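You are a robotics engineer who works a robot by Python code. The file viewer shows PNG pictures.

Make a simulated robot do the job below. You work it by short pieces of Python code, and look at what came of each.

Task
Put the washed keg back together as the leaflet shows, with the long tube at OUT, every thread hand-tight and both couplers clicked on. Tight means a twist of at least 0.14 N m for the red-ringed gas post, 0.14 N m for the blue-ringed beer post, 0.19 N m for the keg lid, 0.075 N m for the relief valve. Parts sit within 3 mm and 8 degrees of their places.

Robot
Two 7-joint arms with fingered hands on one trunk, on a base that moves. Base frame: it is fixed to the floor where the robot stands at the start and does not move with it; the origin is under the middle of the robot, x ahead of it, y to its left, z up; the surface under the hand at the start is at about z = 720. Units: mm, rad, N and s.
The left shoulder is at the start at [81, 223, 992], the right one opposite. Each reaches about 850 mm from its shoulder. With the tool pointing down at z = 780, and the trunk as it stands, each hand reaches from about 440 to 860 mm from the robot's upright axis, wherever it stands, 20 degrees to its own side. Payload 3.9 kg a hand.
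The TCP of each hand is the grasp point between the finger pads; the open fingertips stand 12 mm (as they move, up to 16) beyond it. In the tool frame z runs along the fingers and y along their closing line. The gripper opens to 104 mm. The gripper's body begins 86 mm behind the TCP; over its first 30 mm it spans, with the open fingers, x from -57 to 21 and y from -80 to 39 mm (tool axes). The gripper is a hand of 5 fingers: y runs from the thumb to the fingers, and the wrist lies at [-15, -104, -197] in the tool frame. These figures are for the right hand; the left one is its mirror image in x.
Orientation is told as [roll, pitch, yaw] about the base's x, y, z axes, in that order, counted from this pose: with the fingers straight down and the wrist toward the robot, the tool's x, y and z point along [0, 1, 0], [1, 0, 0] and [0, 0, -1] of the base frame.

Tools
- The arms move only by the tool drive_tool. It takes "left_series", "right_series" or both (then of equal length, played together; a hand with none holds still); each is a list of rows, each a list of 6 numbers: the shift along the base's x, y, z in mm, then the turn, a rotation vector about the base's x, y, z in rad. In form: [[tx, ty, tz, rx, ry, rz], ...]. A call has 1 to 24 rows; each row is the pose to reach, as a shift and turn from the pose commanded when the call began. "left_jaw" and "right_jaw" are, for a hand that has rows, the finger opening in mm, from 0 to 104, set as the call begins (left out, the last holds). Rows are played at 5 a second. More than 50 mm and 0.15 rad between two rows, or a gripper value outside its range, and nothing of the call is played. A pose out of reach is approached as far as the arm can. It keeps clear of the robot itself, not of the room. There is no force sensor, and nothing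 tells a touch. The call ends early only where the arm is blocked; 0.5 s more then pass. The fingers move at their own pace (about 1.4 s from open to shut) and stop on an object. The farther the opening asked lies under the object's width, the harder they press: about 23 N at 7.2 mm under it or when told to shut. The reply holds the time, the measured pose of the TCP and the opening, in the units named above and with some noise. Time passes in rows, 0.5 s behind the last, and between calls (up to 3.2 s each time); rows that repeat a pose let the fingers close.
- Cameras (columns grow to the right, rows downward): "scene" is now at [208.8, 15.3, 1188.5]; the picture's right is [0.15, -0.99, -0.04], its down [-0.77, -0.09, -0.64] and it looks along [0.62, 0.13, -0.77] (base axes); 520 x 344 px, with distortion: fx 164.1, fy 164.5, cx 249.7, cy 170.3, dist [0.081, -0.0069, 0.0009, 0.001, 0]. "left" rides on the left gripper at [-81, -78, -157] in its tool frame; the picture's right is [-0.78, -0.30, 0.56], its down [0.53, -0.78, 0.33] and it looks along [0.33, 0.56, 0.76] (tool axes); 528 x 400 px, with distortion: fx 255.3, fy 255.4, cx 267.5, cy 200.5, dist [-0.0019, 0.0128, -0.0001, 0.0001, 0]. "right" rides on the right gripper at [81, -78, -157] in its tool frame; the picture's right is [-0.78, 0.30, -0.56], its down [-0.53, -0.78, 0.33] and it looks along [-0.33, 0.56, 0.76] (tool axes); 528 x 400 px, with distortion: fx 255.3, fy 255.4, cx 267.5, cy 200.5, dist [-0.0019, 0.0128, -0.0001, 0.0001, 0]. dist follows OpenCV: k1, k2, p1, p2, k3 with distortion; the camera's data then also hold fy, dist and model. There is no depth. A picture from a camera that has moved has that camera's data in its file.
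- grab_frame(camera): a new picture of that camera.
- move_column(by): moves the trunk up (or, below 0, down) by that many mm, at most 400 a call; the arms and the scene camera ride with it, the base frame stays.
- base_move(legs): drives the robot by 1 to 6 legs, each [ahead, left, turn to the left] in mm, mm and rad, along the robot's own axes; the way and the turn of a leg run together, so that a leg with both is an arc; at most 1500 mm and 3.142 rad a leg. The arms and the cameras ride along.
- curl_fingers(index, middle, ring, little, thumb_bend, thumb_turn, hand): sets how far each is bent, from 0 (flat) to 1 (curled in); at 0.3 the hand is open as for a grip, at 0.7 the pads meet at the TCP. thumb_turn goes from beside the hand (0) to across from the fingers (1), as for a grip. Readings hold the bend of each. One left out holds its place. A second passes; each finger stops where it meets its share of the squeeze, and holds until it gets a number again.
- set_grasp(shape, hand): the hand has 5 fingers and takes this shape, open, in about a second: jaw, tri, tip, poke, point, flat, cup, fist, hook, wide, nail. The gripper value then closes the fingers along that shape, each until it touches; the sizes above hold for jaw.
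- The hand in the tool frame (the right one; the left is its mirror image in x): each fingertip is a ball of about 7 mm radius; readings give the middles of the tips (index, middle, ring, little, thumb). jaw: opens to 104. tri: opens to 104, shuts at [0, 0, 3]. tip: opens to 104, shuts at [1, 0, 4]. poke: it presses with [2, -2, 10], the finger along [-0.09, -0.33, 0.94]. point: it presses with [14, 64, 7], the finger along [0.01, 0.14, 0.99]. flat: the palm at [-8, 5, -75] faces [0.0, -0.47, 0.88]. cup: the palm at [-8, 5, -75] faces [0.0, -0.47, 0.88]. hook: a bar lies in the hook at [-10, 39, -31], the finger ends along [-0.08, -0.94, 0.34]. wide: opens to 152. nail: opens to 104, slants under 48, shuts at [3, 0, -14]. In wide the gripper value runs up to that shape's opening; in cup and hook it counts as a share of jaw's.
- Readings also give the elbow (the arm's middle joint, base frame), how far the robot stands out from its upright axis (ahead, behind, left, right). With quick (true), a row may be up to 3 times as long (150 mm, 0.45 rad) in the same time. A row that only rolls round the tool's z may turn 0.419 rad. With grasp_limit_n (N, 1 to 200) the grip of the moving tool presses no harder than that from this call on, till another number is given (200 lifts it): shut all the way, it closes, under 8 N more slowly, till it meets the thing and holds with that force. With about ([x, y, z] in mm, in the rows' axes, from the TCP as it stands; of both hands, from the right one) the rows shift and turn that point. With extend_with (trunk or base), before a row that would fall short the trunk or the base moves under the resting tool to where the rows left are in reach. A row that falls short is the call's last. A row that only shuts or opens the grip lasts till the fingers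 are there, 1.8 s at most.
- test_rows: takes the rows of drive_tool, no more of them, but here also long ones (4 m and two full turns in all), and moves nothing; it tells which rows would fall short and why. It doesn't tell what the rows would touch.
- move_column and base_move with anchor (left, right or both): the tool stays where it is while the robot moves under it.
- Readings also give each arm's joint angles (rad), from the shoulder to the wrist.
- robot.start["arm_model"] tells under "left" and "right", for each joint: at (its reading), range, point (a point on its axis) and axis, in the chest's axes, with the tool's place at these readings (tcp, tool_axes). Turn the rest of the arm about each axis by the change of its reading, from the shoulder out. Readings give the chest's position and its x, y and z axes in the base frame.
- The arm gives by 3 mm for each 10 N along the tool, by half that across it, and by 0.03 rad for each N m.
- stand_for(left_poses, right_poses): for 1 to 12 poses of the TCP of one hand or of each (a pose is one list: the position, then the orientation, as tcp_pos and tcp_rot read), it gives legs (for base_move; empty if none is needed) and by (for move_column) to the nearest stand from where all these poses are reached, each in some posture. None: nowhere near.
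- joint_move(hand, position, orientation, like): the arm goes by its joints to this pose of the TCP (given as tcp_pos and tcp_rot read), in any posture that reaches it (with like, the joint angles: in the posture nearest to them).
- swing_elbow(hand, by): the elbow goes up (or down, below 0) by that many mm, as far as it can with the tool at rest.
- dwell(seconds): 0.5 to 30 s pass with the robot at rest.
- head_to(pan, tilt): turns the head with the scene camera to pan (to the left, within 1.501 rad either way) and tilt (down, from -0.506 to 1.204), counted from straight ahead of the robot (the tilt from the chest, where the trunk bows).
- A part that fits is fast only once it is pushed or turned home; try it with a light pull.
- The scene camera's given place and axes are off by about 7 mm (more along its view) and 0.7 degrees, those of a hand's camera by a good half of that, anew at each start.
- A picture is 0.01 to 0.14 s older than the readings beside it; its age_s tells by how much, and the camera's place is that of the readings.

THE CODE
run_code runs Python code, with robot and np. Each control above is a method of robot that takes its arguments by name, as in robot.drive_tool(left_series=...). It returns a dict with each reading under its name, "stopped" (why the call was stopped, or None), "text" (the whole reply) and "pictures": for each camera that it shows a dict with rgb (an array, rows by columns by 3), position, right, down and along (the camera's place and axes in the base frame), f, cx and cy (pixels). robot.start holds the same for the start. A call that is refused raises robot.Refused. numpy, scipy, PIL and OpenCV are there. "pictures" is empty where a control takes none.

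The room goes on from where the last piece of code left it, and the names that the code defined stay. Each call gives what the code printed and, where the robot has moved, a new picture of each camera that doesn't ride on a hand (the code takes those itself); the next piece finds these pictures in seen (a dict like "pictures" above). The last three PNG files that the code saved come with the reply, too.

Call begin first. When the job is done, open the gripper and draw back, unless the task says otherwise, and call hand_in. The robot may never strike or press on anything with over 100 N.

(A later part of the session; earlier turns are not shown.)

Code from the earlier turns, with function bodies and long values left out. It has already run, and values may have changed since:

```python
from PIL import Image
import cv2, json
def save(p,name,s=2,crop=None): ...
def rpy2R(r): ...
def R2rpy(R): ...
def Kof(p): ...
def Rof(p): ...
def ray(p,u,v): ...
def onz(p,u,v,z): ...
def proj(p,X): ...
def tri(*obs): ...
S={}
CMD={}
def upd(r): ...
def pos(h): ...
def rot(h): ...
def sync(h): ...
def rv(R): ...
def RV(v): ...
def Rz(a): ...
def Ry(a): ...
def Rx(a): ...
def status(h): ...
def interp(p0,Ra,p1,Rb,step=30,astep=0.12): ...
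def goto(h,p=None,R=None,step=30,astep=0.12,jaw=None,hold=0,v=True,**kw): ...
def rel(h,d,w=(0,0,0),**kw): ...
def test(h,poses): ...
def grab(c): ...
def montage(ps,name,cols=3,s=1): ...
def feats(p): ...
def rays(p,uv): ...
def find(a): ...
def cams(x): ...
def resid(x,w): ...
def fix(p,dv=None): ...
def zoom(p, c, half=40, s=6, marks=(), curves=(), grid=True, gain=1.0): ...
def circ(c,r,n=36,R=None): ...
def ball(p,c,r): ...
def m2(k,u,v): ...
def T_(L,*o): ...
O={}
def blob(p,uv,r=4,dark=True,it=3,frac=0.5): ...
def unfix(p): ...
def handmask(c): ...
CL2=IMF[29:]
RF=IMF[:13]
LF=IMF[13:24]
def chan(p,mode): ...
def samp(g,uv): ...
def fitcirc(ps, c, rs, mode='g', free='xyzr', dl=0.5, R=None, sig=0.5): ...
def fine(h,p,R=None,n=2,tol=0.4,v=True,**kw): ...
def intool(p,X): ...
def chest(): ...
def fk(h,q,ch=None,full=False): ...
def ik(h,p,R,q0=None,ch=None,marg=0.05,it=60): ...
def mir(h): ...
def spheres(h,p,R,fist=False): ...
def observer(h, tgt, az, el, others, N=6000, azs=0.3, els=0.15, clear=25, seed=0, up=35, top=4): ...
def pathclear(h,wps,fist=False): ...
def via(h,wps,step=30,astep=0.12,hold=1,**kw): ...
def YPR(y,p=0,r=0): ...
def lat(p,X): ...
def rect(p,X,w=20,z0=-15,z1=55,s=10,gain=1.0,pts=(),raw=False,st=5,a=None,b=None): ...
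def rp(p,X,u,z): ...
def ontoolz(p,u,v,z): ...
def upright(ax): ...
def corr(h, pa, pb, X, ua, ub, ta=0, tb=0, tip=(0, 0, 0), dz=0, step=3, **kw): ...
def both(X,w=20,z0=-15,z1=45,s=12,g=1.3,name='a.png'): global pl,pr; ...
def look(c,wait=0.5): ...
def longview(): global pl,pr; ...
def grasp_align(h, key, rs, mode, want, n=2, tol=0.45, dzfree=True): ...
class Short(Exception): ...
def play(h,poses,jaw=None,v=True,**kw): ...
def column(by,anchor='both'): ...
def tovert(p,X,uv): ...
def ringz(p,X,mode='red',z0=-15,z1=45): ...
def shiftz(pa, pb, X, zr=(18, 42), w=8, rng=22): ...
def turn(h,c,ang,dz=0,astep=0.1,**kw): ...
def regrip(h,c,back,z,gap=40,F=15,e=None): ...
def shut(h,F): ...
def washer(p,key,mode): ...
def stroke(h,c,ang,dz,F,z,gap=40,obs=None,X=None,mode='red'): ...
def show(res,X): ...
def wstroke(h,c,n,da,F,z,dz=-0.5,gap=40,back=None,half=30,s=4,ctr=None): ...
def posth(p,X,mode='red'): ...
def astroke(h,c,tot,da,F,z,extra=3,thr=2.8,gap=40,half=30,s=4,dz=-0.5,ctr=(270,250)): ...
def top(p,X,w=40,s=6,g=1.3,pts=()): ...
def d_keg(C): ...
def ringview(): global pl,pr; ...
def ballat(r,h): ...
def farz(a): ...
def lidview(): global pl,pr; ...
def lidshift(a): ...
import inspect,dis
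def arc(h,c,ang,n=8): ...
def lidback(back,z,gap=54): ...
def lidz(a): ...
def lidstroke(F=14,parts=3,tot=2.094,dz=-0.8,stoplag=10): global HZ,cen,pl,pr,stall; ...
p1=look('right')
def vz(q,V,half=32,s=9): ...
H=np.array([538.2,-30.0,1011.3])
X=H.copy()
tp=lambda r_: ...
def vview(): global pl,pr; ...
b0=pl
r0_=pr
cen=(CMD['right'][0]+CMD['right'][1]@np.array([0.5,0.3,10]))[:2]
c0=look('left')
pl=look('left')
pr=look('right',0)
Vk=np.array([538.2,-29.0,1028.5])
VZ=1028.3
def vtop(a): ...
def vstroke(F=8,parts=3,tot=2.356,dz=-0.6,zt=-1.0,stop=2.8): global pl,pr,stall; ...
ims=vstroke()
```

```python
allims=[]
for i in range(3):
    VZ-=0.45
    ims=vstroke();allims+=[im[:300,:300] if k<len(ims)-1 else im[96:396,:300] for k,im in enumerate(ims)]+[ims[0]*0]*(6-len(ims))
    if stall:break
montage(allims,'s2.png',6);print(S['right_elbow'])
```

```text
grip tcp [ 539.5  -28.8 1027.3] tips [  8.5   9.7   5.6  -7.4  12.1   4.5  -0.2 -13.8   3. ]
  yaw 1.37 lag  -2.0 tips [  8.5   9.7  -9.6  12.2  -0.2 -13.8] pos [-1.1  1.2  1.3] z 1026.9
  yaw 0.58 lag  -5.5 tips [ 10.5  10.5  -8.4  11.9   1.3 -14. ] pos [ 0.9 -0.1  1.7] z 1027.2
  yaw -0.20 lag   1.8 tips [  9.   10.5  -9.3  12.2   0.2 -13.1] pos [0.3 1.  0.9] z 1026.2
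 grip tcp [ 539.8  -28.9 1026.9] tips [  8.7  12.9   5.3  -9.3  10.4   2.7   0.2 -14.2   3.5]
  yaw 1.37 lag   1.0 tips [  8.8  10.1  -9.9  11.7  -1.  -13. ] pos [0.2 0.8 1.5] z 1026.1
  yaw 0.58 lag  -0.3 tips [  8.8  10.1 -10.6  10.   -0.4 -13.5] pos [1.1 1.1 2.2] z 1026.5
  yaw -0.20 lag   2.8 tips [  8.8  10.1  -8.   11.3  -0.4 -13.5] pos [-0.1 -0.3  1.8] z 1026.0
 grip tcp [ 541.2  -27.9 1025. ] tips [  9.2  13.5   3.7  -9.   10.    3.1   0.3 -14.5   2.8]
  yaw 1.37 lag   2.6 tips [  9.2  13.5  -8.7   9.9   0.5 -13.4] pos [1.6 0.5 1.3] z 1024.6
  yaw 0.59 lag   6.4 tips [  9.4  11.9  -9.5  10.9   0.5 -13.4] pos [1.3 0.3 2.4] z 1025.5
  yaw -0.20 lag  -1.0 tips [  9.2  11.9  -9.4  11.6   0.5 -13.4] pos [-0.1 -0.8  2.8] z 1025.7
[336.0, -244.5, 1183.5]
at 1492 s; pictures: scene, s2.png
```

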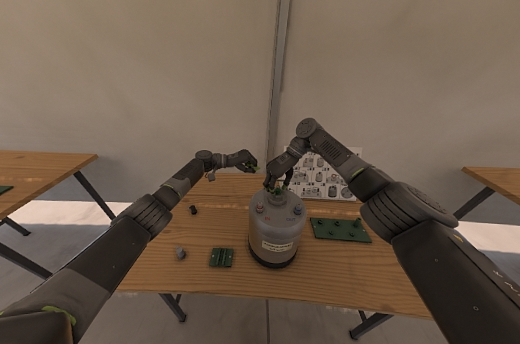

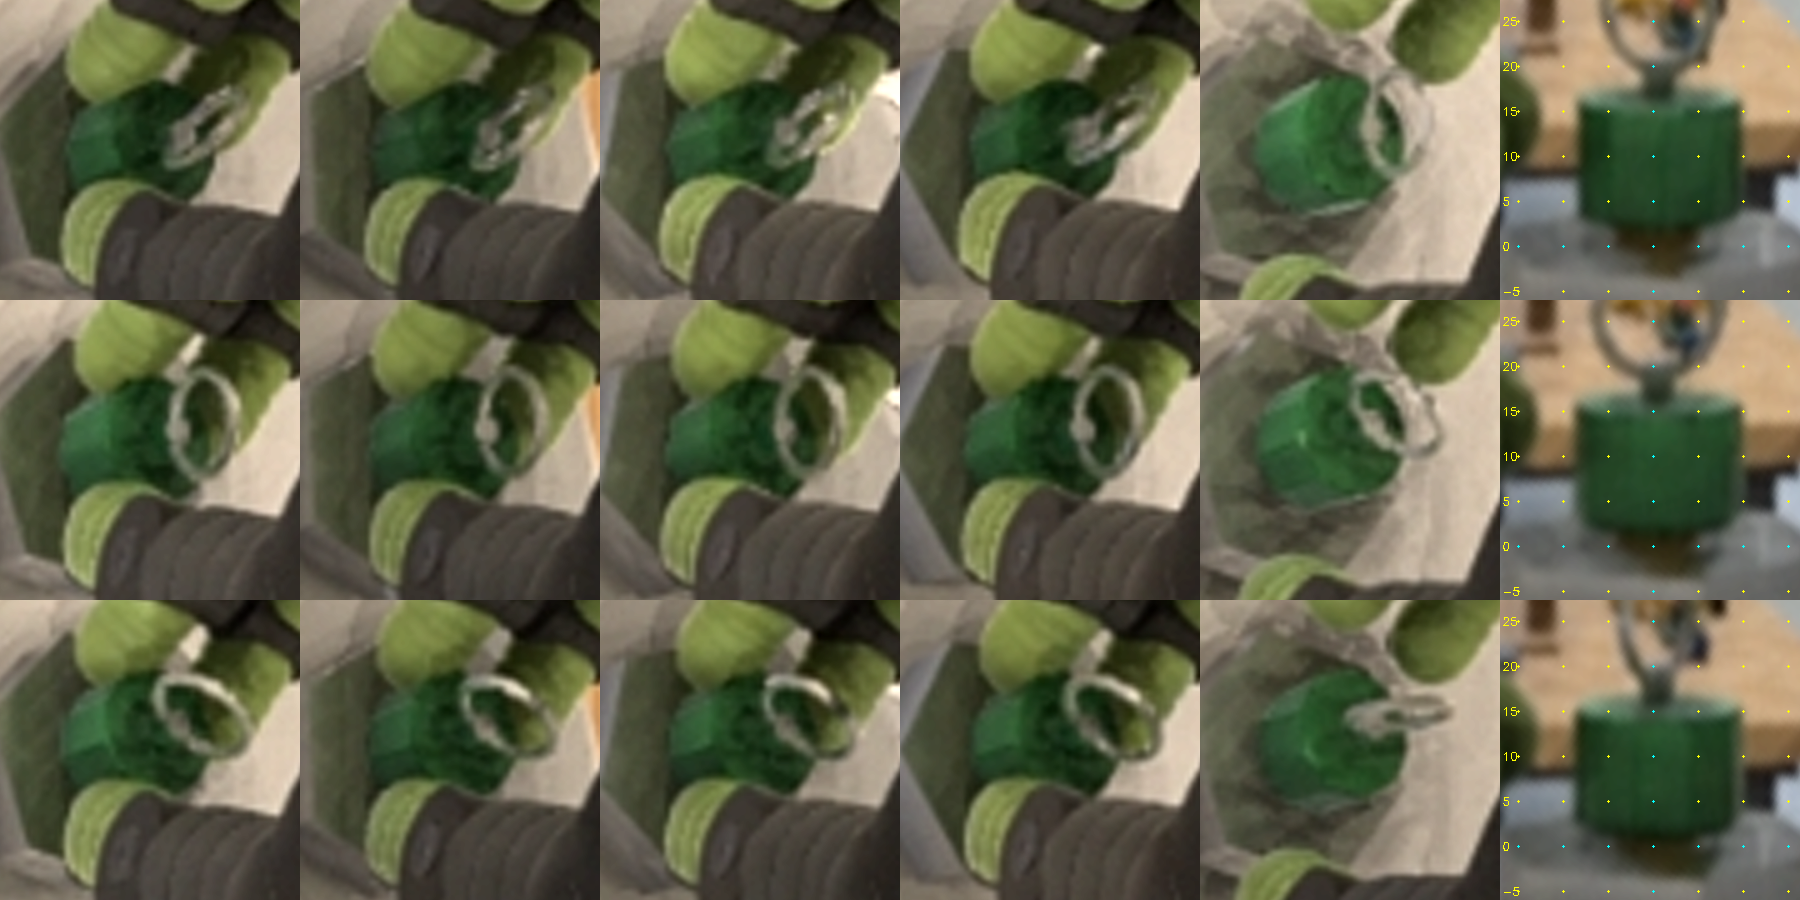

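```python
allims=[]
for i in range(3):
    VZ-=0.45
    ims=vstroke(zt=0.0,dz=-0.4,F=9);allims+=[im[:300,:300] if k<len(ims)-1 else im[96:396,:300] for k,im in enumerate(ims)]+[ims[0]*0]*(6-len(ims))
    if stall:break
montage(allims,'s2.png',6);print(S['right_elbow'])
```

```text
grip tcp [ 540.1  -29.7 1026.7] tips [ 10.2  11.8   3.4  -8.9  11.2   3.5  -0.1 -12.3   4.5]
  yaw 1.38 lag   4.4 tips [  8.7  11.8  -9.3  11.4   0.2 -13.3] pos [0.6 0.5 0.7] z 1025.7
  yaw 0.58 lag  -2.1 tips [  8.9  11.4  -9.6  11.1  -0.1 -13.3] pos [-0.8  1.   0.7] z 1025.6
  yaw -0.20 lag  -0.4 tips [  8.9  11.4  -9.4  11.4  -0.1 -13.3] pos [0.4 1.4 2.8] z 1027.5
 grip tcp [ 538.6  -28.  1025.9] tips [  7.8  12.    2.6  -9.1   9.4   4.    0.2 -14.8   2.5]
  yaw 1.37 lag  -2.0 tips [  7.8  12.  -10.    9.5   0.4 -13.9] pos [0.7 0.8 1.2] z 1025.6
  yaw 0.59 lag   3.0 tips [  8.4  11.6 -10.    9.5  -0.3 -12.1] pos [0.5 0.4 0.5] z 1024.8
  yaw -0.20 lag  -4.4 tips [  8.4  11.6 -10.2  11.3  -0.3 -12.1] pos [-0.8  0.   0.9] z 1025.0
 grip tcp [ 541.2  -28.3 1024.3] tips [  9.   12.3   4.3  -9.1   9.5   4.7   0.  -12.6   3.1]
  yaw 1.37 lag  -0.9 tips [  9.   12.3  -8.6   9.7  -0.5 -12.9] pos [1.2 0.  0.9] z 1024.6
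  yaw 0.59 lag   3.7 tips [  9.   12.3  -9.2  11.2   0.4 -12.3] pos [0.1 0.1 0.1] z 1023.7
  yaw -0.20 lag   0.2 tips [  9.   12.3  -9.2  11.2   0.4 -12.3] pos [ 0.6 -1.6  1.6] z 1025.0
[342.7, -248.4, 1190.4]
at 1548 s; pictures: scene, s2.png
```

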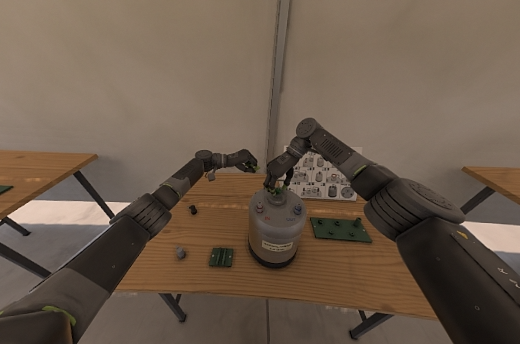

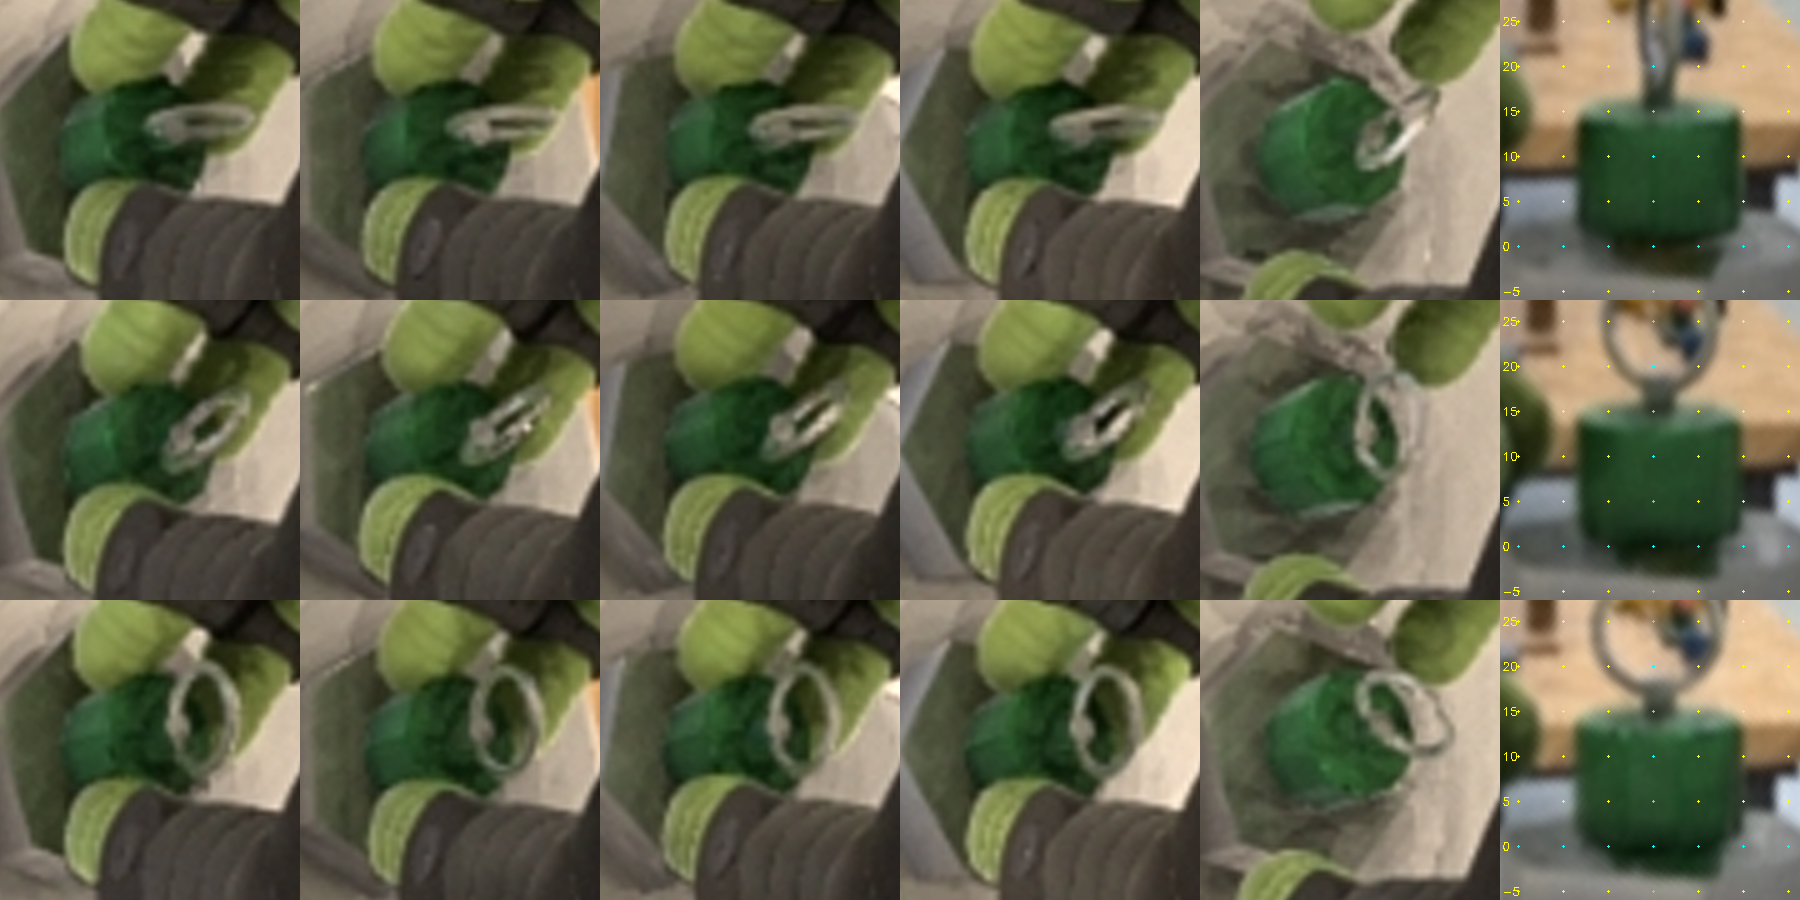

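```python
VZ=1025.2
ims=vstroke(zt=0.0,dz=-0.2,F=10,parts=6,stop=2.3)
montage([im[:300,:300] if k<len(ims)-1 else im[96:396,:300] for k,im in enumerate(ims)],'s2.png',5)
```

```text
grip tcp [ 539.7  -28.3 1028.7] tips [  8.4  11.8   5.6  -9.3  11.4   4.2   0.6 -14.1   3.2]
  yaw 1.77 lag   4.9 tips [  8.7  11.1  -9.3  10.7  -0.5 -13. ] pos [1.7 0.9 1.4] z 1027.7
  yaw 1.37 lag   2.3 tips [  8.8  11.7  -9.3  10.7  -0.5 -13. ] pos [-0.5  0.5  0.7] z 1027.0
  yaw 0.98 lag   5.9 tips [ 10.5  10.8  -8.7  11.1  -0.8 -13.3] pos [-0.6  1.7  1.5] z 1027.8
  yaw 0.59 lag   6.3 tips [ 10.5  10.8  -8.5  12.7  -2.3 -14.1] pos [-0.1  0.5  2.3] z 1028.6
  STALL?
at 1566 s; pictures: scene, s2.png
```

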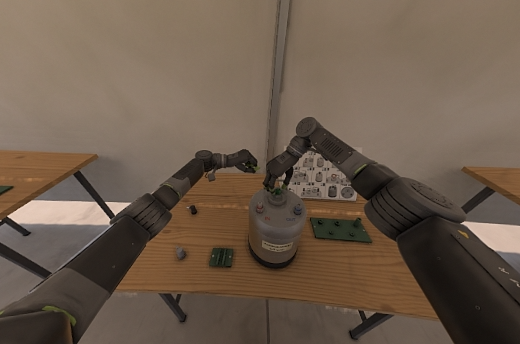

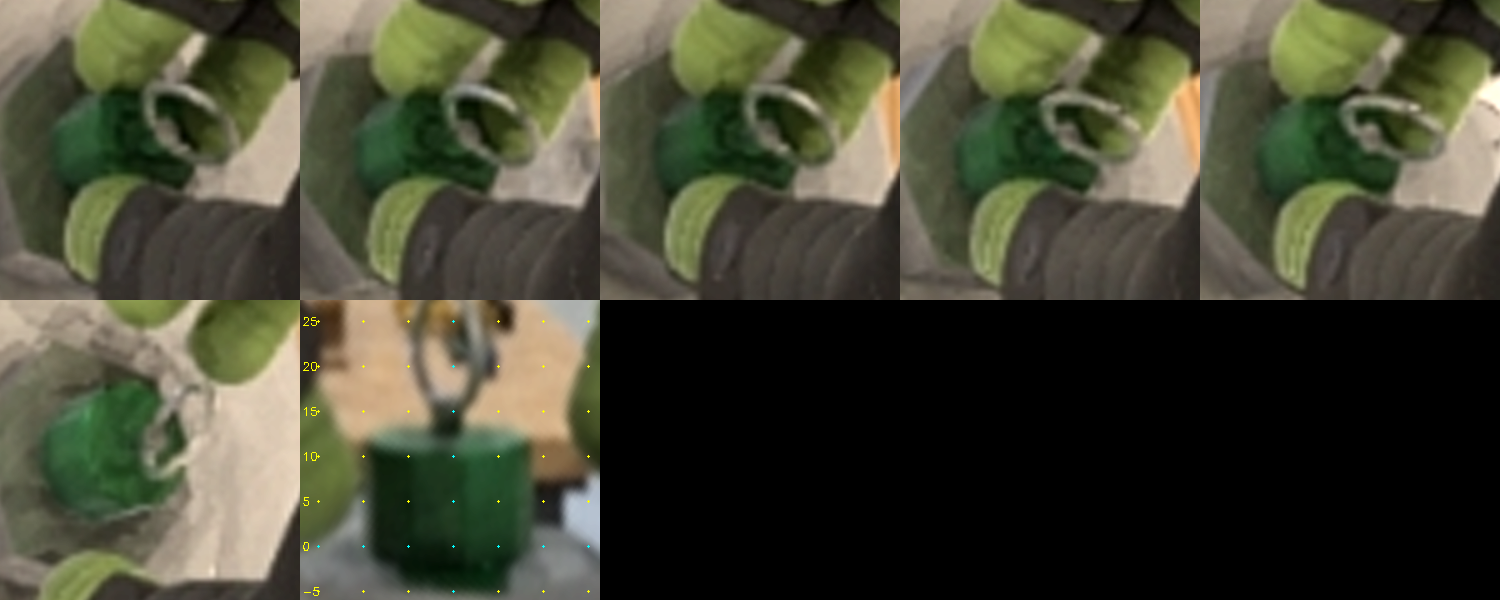

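```python
status('left');status('right');print(S['trunk travel left (down, up)'],pr['tcp'])
pl0=look('left');pr0=look('right',0)
# line up with the flats (the knob lagged ~0.3 rad) and lower
turn('right',cen,-0.785+0.3,0,v=False)
for i in range(2):
    q=look('right');d=np.clip(1025.3-q['tcp'][2],-4,4)
    if abs(d)>0.6: rel('right',[0,0,d],v=False)
pr=look('right');pl=look('left',0);print(pr['tcp'])
Vk=np.array([538.6,-28.3,1025.0])
montage([vz(pr,Vk,40,7),rect(pl,X,24,-8,38,12,1.4)],'a.png',2);print(intool(pr,Vk))
```

```text
left t 1565.6 pos [ 655.    58.9 1019. ] rpy [ 0.05  -0.849 -1.333] gap 0.0 err [-0.2 -0.6 -1. ] [ 0.001  0.    -0.003] stopped None
right t 1565.6 pos [ 539.   -28.5 1028. ] rpy [-0.001 -0.002  2.154] gap 32.4 err [-0.3  1.9  0.6] [ 0.002  0.    -0.002] stopped None
[-330.0, 62.0] [ 540.047  -27.754 1029.522]
[ 537.564  -28.146 1025.857]
[-1.015 -0.262  0.855]
at 1570 s; pictures: scene, a.png
```

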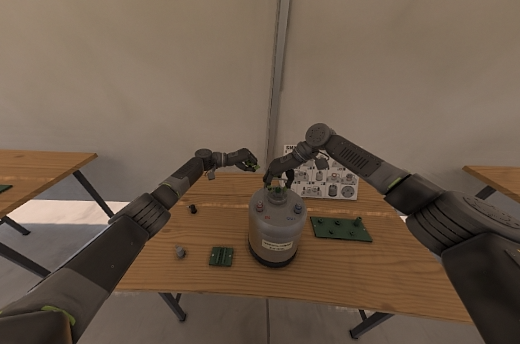

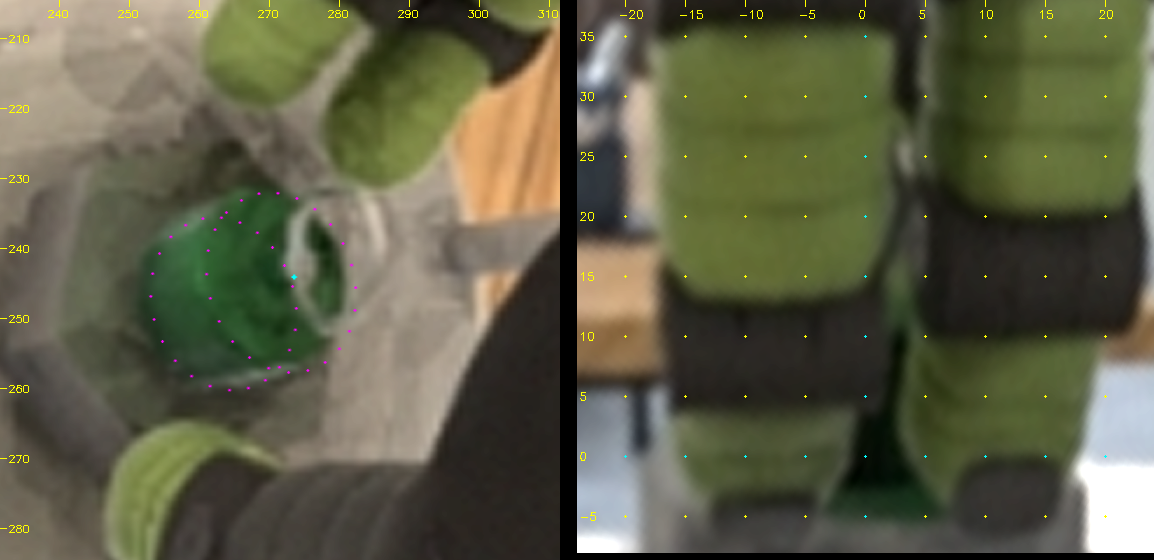

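```python
VZ=1025.5
ims=vstroke(zt=0.0,dz=0,F=16,parts=4,tot=0.8,stop=4.0)
montage([zoom(pr0,(270,245),30,5,gain=1.6,grid=False)]+[im[:300,:300] if k<len(ims)-1 else im[96:396,:300] for k,im in enumerate(ims)],'s2.png',4)
```

```text
grip tcp [ 537.1  -28.1 1025.6] tips [  9.3   9.1   4.2  -8.5  10.    4.7  -0.1 -14.    3.9]
  yaw 1.47 lag   0.1 tips [ 10.2   7.9 -10.3  11.4  -1.6 -13.6] pos [-0.3  1.3  0.8] z 1024.7
  yaw 1.28 lag   4.4 tips [  9.9   7.4  -9.1  12.   -2.4 -14.6] pos [-2.3  1.9  2.2] z 1026.1
  yaw 1.08 lag   6.9 tips [ 8.   3.8 -9.  10.7  7.4 -8.8] pos [-3.9  5.5  1.6] z 1025.5
  STALL?
at 1583 s; pictures: scene, s2.png
```

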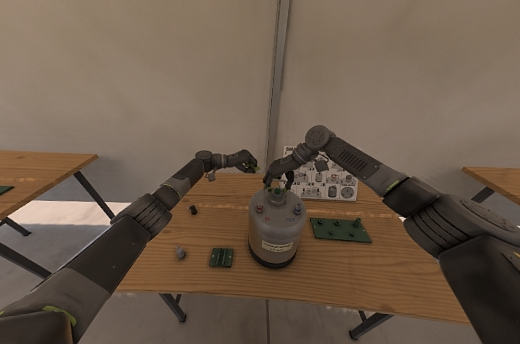

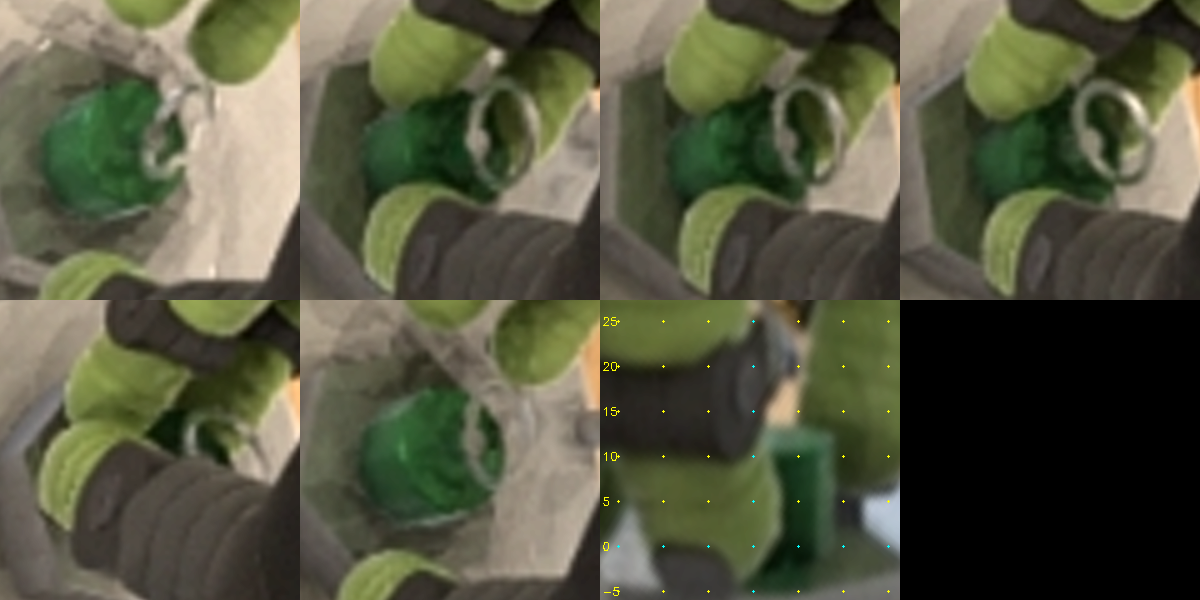

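```python
turn('right',cen,-0.1,0,v=False)
prA=look('right')
ims=vstroke(zt=0.0,dz=0,F=20,parts=2,tot=0.3,stop=4.0)
montage([zoom(prA,(270,245),30,5,gain=1.6,grid=False)]+[im[:300,:300] if k<len(ims)-1 else im[96:396,:300] for k,im in enumerate(ims)],'s2.png',6)
rel('right',[0,0,35],step=10,hold=1)
pl=look('left');pr=look('right',0)
montage([rect(pl,X,45,-40,40,10,1.3),zoom(pr,proj(pr,H),50,8,gain=1.4)],'a.png',2)
```

```text
grip tcp [ 537.8  -31.2 1024.8] tips [  7.8  11.2   2.4  -9.9  13.1   2.9  -1.5 -12.9   2.7]
  yaw 1.43 lag   6.9 tips [  8.2  10.6  -8.8  11.8  -3.  -13.2] pos [-2.2  1.   0.8] z 1024.1
  yaw 1.27 lag   4.0 tips [  8.2   8.1  -9.4  12.7   1.3 -12.1] pos [-3.3  1.7  1. ] z 1024.3
right t 1595.1 pos [ 538.4  -29.3 1061.6] rpy [-0.001  0.002  1.57 ] gap 32.8 err [-0.1  1.3  2.1] [-0.002 -0.001 -0.001] stopped None
at 1596 s; pictures: scene, s2.png, a.png
```

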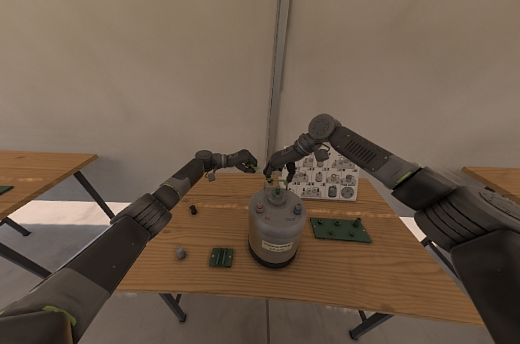

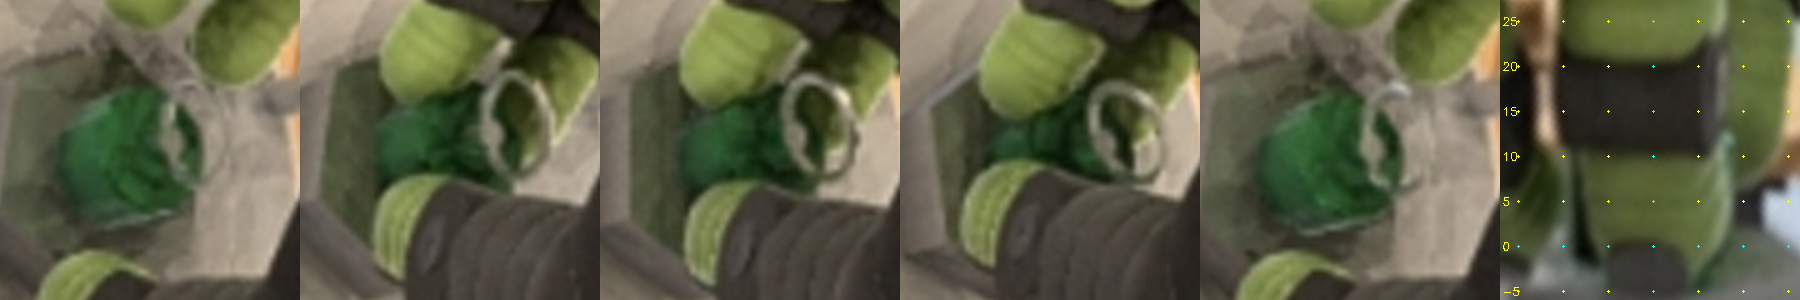

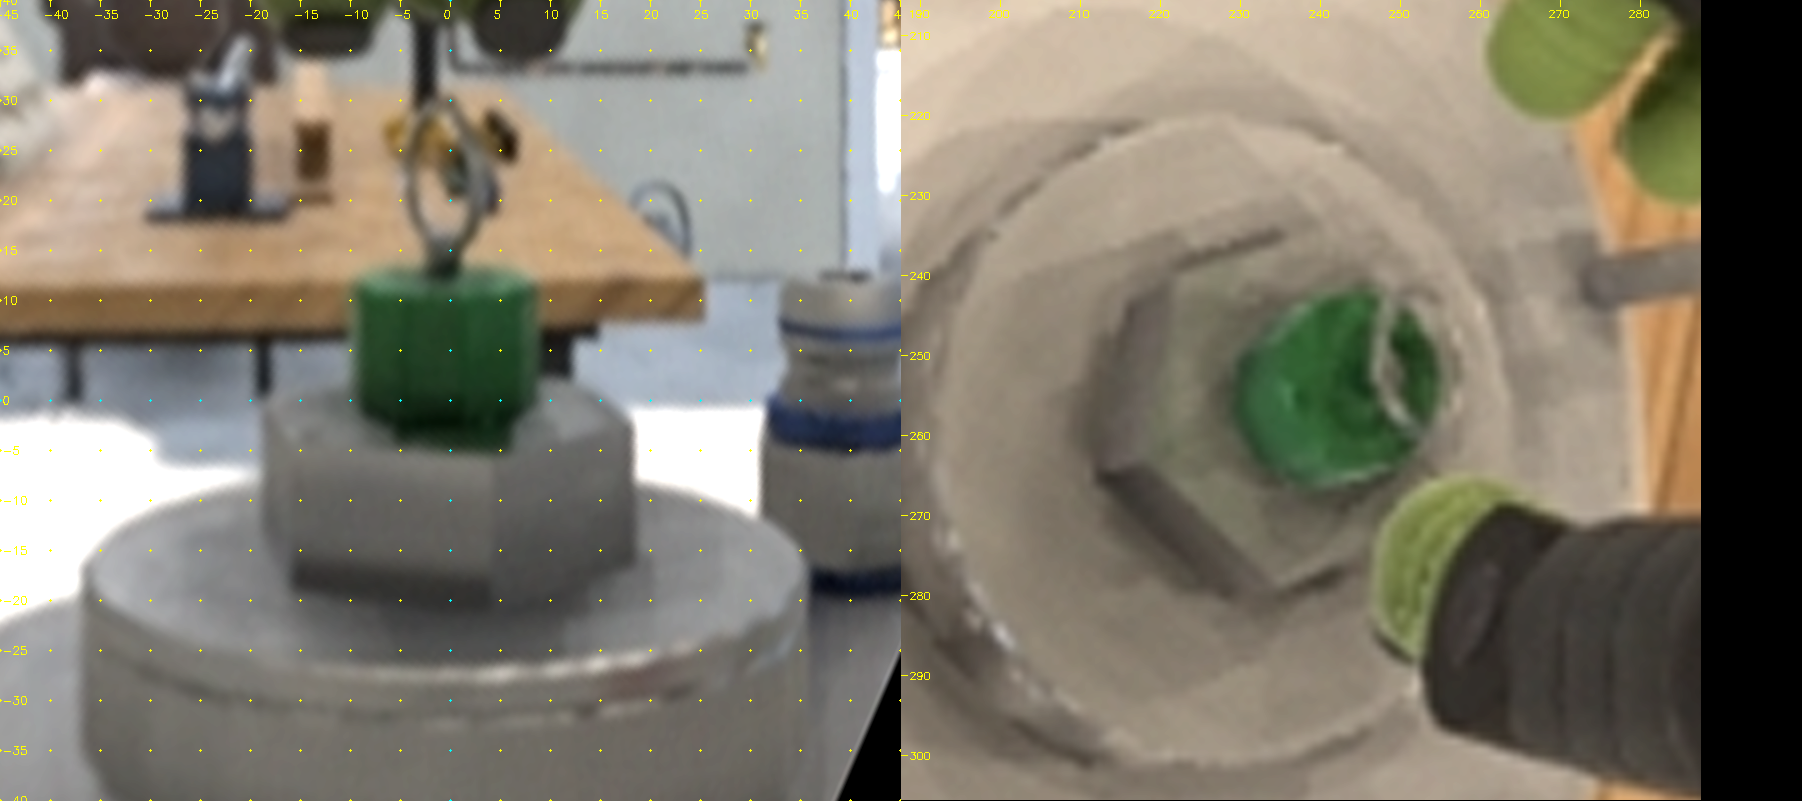

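```python
_dk=d_keg
def d_keg(C):
    d=_dk(C)
    for r,z in((36,999),(10,1044)):
        dr=np.hypot(*(C[:,:2]-[538.3,-29.5]).T)-r;dz=C[:,2]-z
        d=np.minimum(d,np.where((dr>0)&(dz>0),np.hypot(dr,dz),np.maximum(dr,dz)))
    return d
print({k:np.round(v,1) for k,v in O.items()})
Xg=np.array([395,346,720.]);Xb=np.array([616,397,720.])
montage([rect(q,Xg,35,-12,70,6,1.4) for q in (CL2[6],CL2[7],LF[9])]+[np.zeros((10,10,3),np.uint8)]+[rect(q,Xb,35,-12,70,6,1.6) for q in CL2[:4]],'a.png',4)
for q in (CL2[6],CL2[7],LF[9],*CL2[:4]): print(q['position'].round(0))
```

```text
{'OUT': array([ 488. , -104.1,  990.7]), 'IN': array([475.3,  27.4, 990. ]), 'mouth': array([538.6, -29.6, 991. ]), 'short': array([ 648.6, -263.2,  771.7]), 'long': array([ 664.3, -427. ,  972. ]), 'pop1': array([ 599.6, -303. ,  753.9]), 'pop2': array([ 608.1, -392.5,  753.8]), 'prv': array([ 657.7, -343.4,  751. ]), 'mesh': array([ 769. , -375.2,  872. ]), 'lid': array([856.7, 191.1, 752.1]), 'bpost': array([711.2, 301.8, 754.8]), 'rpost': array([694.4, 399.6, 754.8]), 'black': array([616.2, 397. , 745.3]), 'grey': array([395.2, 346.4, 748.8]), 'ring': array([410.3, 175.9, 742.3]), 's1': array([ 620.9, -234.6,  731.2]), 's2': array([ 642.3, -455.5,  731.1]), 's3': array([414.4, 139.6, 731. ]), 's4': array([407.3, 212.4, 730.9]), 'hole': array([ 536.6,  -30.8, 1013.9])}
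[ 360.  190. 1012.]
[331. 334. 983.]
[ 415.  318. 1067.]
[445. 294. 947.]
[491. 363. 939.]
[532. 423. 984.]
[581. 320. 965.]
at 1596 s; pictures: a.png
```

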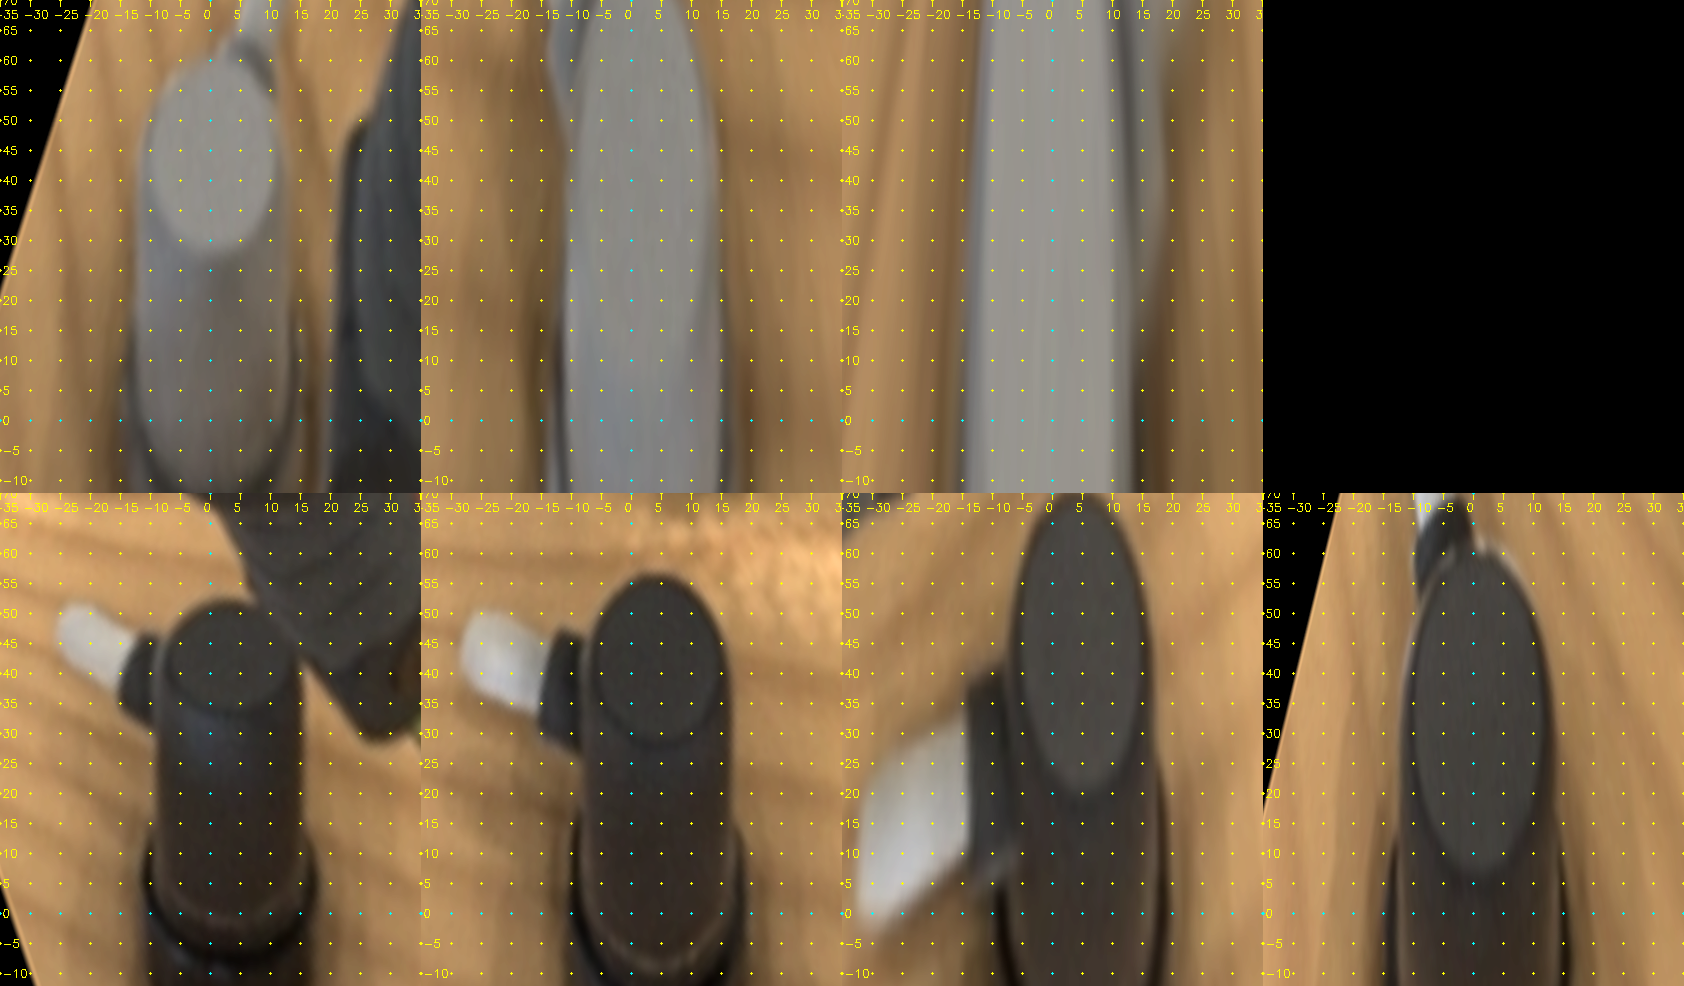

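```python
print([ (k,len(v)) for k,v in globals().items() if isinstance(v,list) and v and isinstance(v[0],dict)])
print(onz(p1,(165,32),722),onz(p1,(325,222),722),onz(pl,(360,385),722),onz(pl,(364,232),722))
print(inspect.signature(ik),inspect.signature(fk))
montage([cv2.resize(q['rgb'],(396,300)) for q in LF],'a.png',4)
```

```text
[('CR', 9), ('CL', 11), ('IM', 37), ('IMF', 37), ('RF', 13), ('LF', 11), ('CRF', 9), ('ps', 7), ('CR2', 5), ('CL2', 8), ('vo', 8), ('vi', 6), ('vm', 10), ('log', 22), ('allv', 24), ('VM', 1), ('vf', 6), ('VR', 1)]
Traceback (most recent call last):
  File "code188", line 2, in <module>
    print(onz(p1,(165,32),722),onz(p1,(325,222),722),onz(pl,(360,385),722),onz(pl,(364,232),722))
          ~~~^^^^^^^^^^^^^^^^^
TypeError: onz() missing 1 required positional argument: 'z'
at 1596 s; pictures: none, as the robot has not moved
```

```python
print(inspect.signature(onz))
print(onz(p1,165,32,722),onz(p1,325,222,722),onz(pl,360,385,722),onz(pl,364,232,722))
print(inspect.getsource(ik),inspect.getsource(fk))
montage([cv2.resize(q['rgb'],(396,300)) for q in RF],'a.png',5)
```

```text
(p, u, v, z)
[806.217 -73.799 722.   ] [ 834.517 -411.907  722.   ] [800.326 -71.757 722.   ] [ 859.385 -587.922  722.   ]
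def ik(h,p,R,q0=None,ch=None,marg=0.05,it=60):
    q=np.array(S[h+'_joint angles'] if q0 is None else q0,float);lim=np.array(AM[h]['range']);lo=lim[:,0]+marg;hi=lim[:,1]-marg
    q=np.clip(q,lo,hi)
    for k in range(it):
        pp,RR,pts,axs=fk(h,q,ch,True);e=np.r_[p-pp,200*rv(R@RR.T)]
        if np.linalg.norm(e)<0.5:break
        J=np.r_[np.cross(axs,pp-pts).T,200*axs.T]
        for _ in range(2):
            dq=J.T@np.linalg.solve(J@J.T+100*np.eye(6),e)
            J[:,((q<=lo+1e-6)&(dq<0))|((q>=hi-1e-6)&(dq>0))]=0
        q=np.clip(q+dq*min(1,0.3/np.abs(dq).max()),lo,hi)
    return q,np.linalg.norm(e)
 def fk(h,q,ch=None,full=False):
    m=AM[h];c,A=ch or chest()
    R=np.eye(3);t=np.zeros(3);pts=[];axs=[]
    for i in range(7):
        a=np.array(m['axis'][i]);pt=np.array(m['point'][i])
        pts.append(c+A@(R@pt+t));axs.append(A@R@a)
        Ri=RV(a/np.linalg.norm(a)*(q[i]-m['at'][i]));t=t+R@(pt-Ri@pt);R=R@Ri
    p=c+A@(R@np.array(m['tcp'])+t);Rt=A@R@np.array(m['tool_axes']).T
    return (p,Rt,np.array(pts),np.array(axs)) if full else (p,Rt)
at 1596 s; pictures: a.png
```

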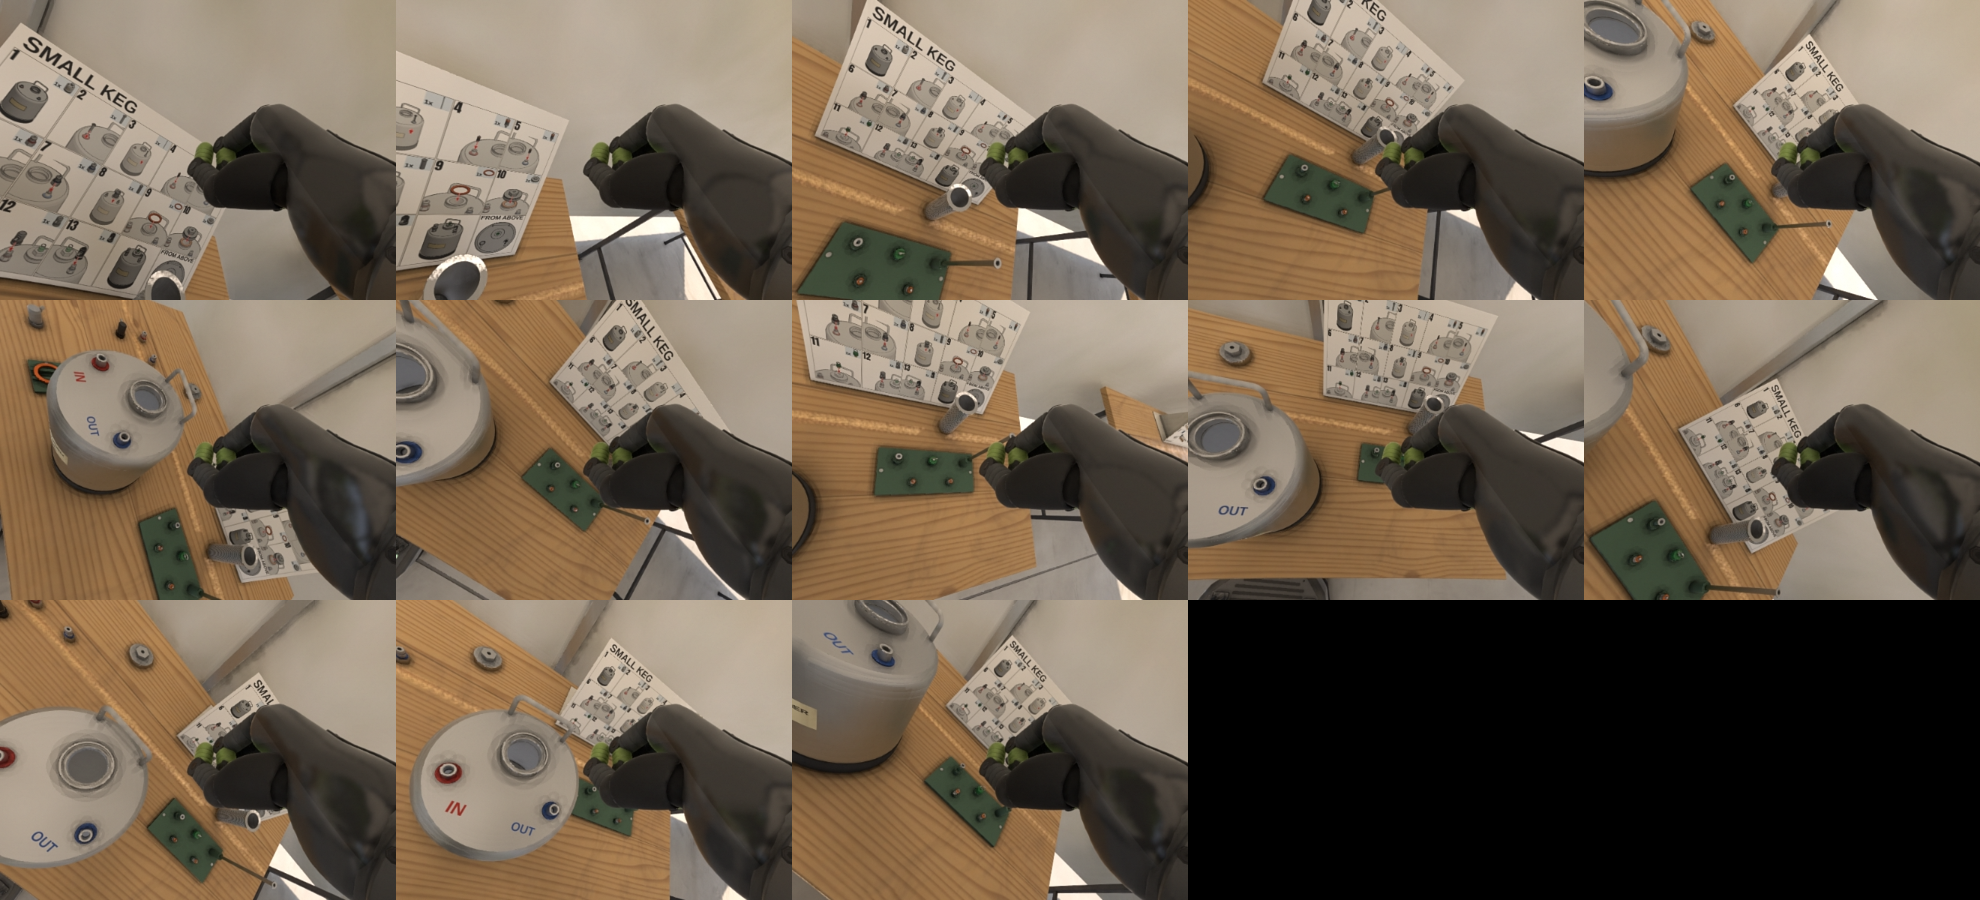

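```python
Image.fromarray(zoom(RF[1],(95,315),70,10,grid=False,gain=1.25)[200:1150]).save('a.png')
def yawrange(h,p,ys,ch=None,marg=0.1):
    out=[];
    for seq in (ys[ys>=-0.5],ys[ys<-0.5][::-1]):
        q=None
        q,e=ik(h,np.array(p,float),YPR(-0.5 if h=='left' else 0.5),None,ch,marg,200)
        for y in seq:
            q,e=ik(h,np.array(p,float),YPR(y),q,ch,marg,100)
            if e<1: out.append(round(y,1))
    return (min(out),max(out)) if out else None
ys=np.arange(-3.2,2.0,0.1)
c,A=chest();print(c,A)
print('IN',yawrange('left',[472,29,1035],ys),'OUT',yawrange('left',[488,-101,1035],ys))
for dz in (0,-100,-200):
    print(dz,'grey',yawrange('left',[395,346,755],ys,(c+[0,0,dz],A)),'black',yawrange('left',[616,394,755],ys,(c+[0,0,dz],A)),'IN',yawrange('left',[472,29,1035],ys,(c+[0,0,dz],A)),'OUT',yawrange('left',[488,-101,1035],ys,(c+[0,0,dz],A)))
```

```text
[ -24.7   -2.6 1217. ] [[ 1.    -0.     0.017]
 [ 0.     1.     0.   ]
 [-0.017 -0.     1.   ]]
IN (np.float64(-3.2), np.float64(1.9)) OUT (np.float64(-2.5), np.float64(1.0))
0 grey (np.float64(-3.2), np.float64(1.9)) black (np.float64(-0.5), np.float64(1.3)) IN (np.float64(-3.2), np.float64(1.9)) OUT (np.float64(-2.5), np.float64(1.0))
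-100 grey (np.float64(-3.2), np.float64(1.9)) black (np.float64(-0.9), np.float64(1.7)) IN (np.float64(-2.8), np.float64(1.9)) OUT (np.float64(-2.4), np.float64(0.9))
-200 grey (np.float64(-3.2), np.float64(1.9)) black (np.float64(-1.0), np.float64(1.9)) IN (np.float64(-2.4), np.float64(1.6)) OUT (np.float64(-2.1), np.float64(0.7))
at 1596 s; pictures: a.png
```

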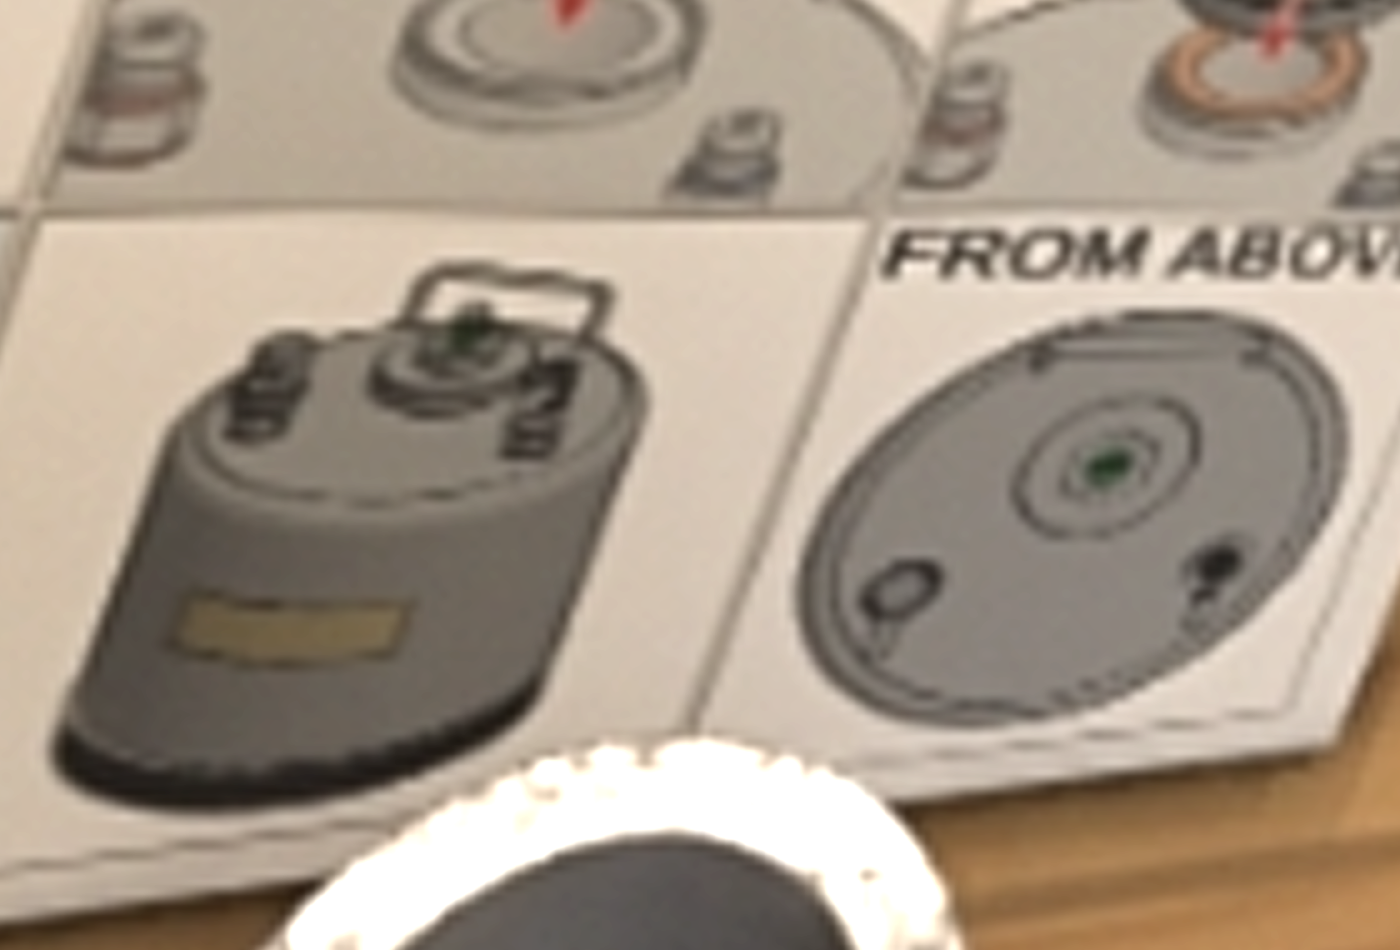

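```python
wpR=[([538,-30,1095],YPR(1.57)),([560,-280,1080],YPR(0.6))]
pathclear('right',wpR);via('right',wpR)
upd(robot.set_grasp(shape='fist',hand='right'))
wpL=[([620,170,1050],YPR(-1.0,-0.5,0)),([400,340,960],YPR(-0.85))]
pathclear('left',wpL,True);via('left',wpL)
upd(robot.set_grasp(shape='tri',hand='left'))
column(-120)
rel('left',[0,0,0],jaw=56,hold=2,v=False)
test('left',[([395,346,760],YPR(-0.85)),([395,346,760],YPR(0.2)),([395,346,760],YPR(1.2)),([395,346,820],YPR(1.2)),([395,346,820],YPR(-0.2)),([395,346,820],YPR(-1.55)),([395,346,760],YPR(-1.55))])
```

```text
clear keg 22 other 77
right t 1599.2 pos [ 560.7 -280.3 1082.1] rpy [-0.001  0.002  0.6  ] gap 32.8 err [ 0.7 -0.3  2.1] [-0.002  0.001  0.   ] stopped None
clear keg 55 other 316
left t 1604.7 pos [399.9 337.3 957.8] rpy [-0.001 -0.001 -0.847] gap 0.0 err [-0.1 -2.7 -2.2] [-0.001  0.     0.003] stopped None
column None [-210.0, 182.0] [399.7 337.3 958.2] [ 560.9 -279.2 1083.4]
every row is in reach
left fingertips at the last pose, as now bent (base frame): [[387.0, 311.0, 755.0], [405.0, 311.0, 755.0], [420.0, 353.0, 814.0], [432.0, 354.0, 821.0], [394.0, 381.0, 756.0]]
at 1610 s; pictures: scene
```

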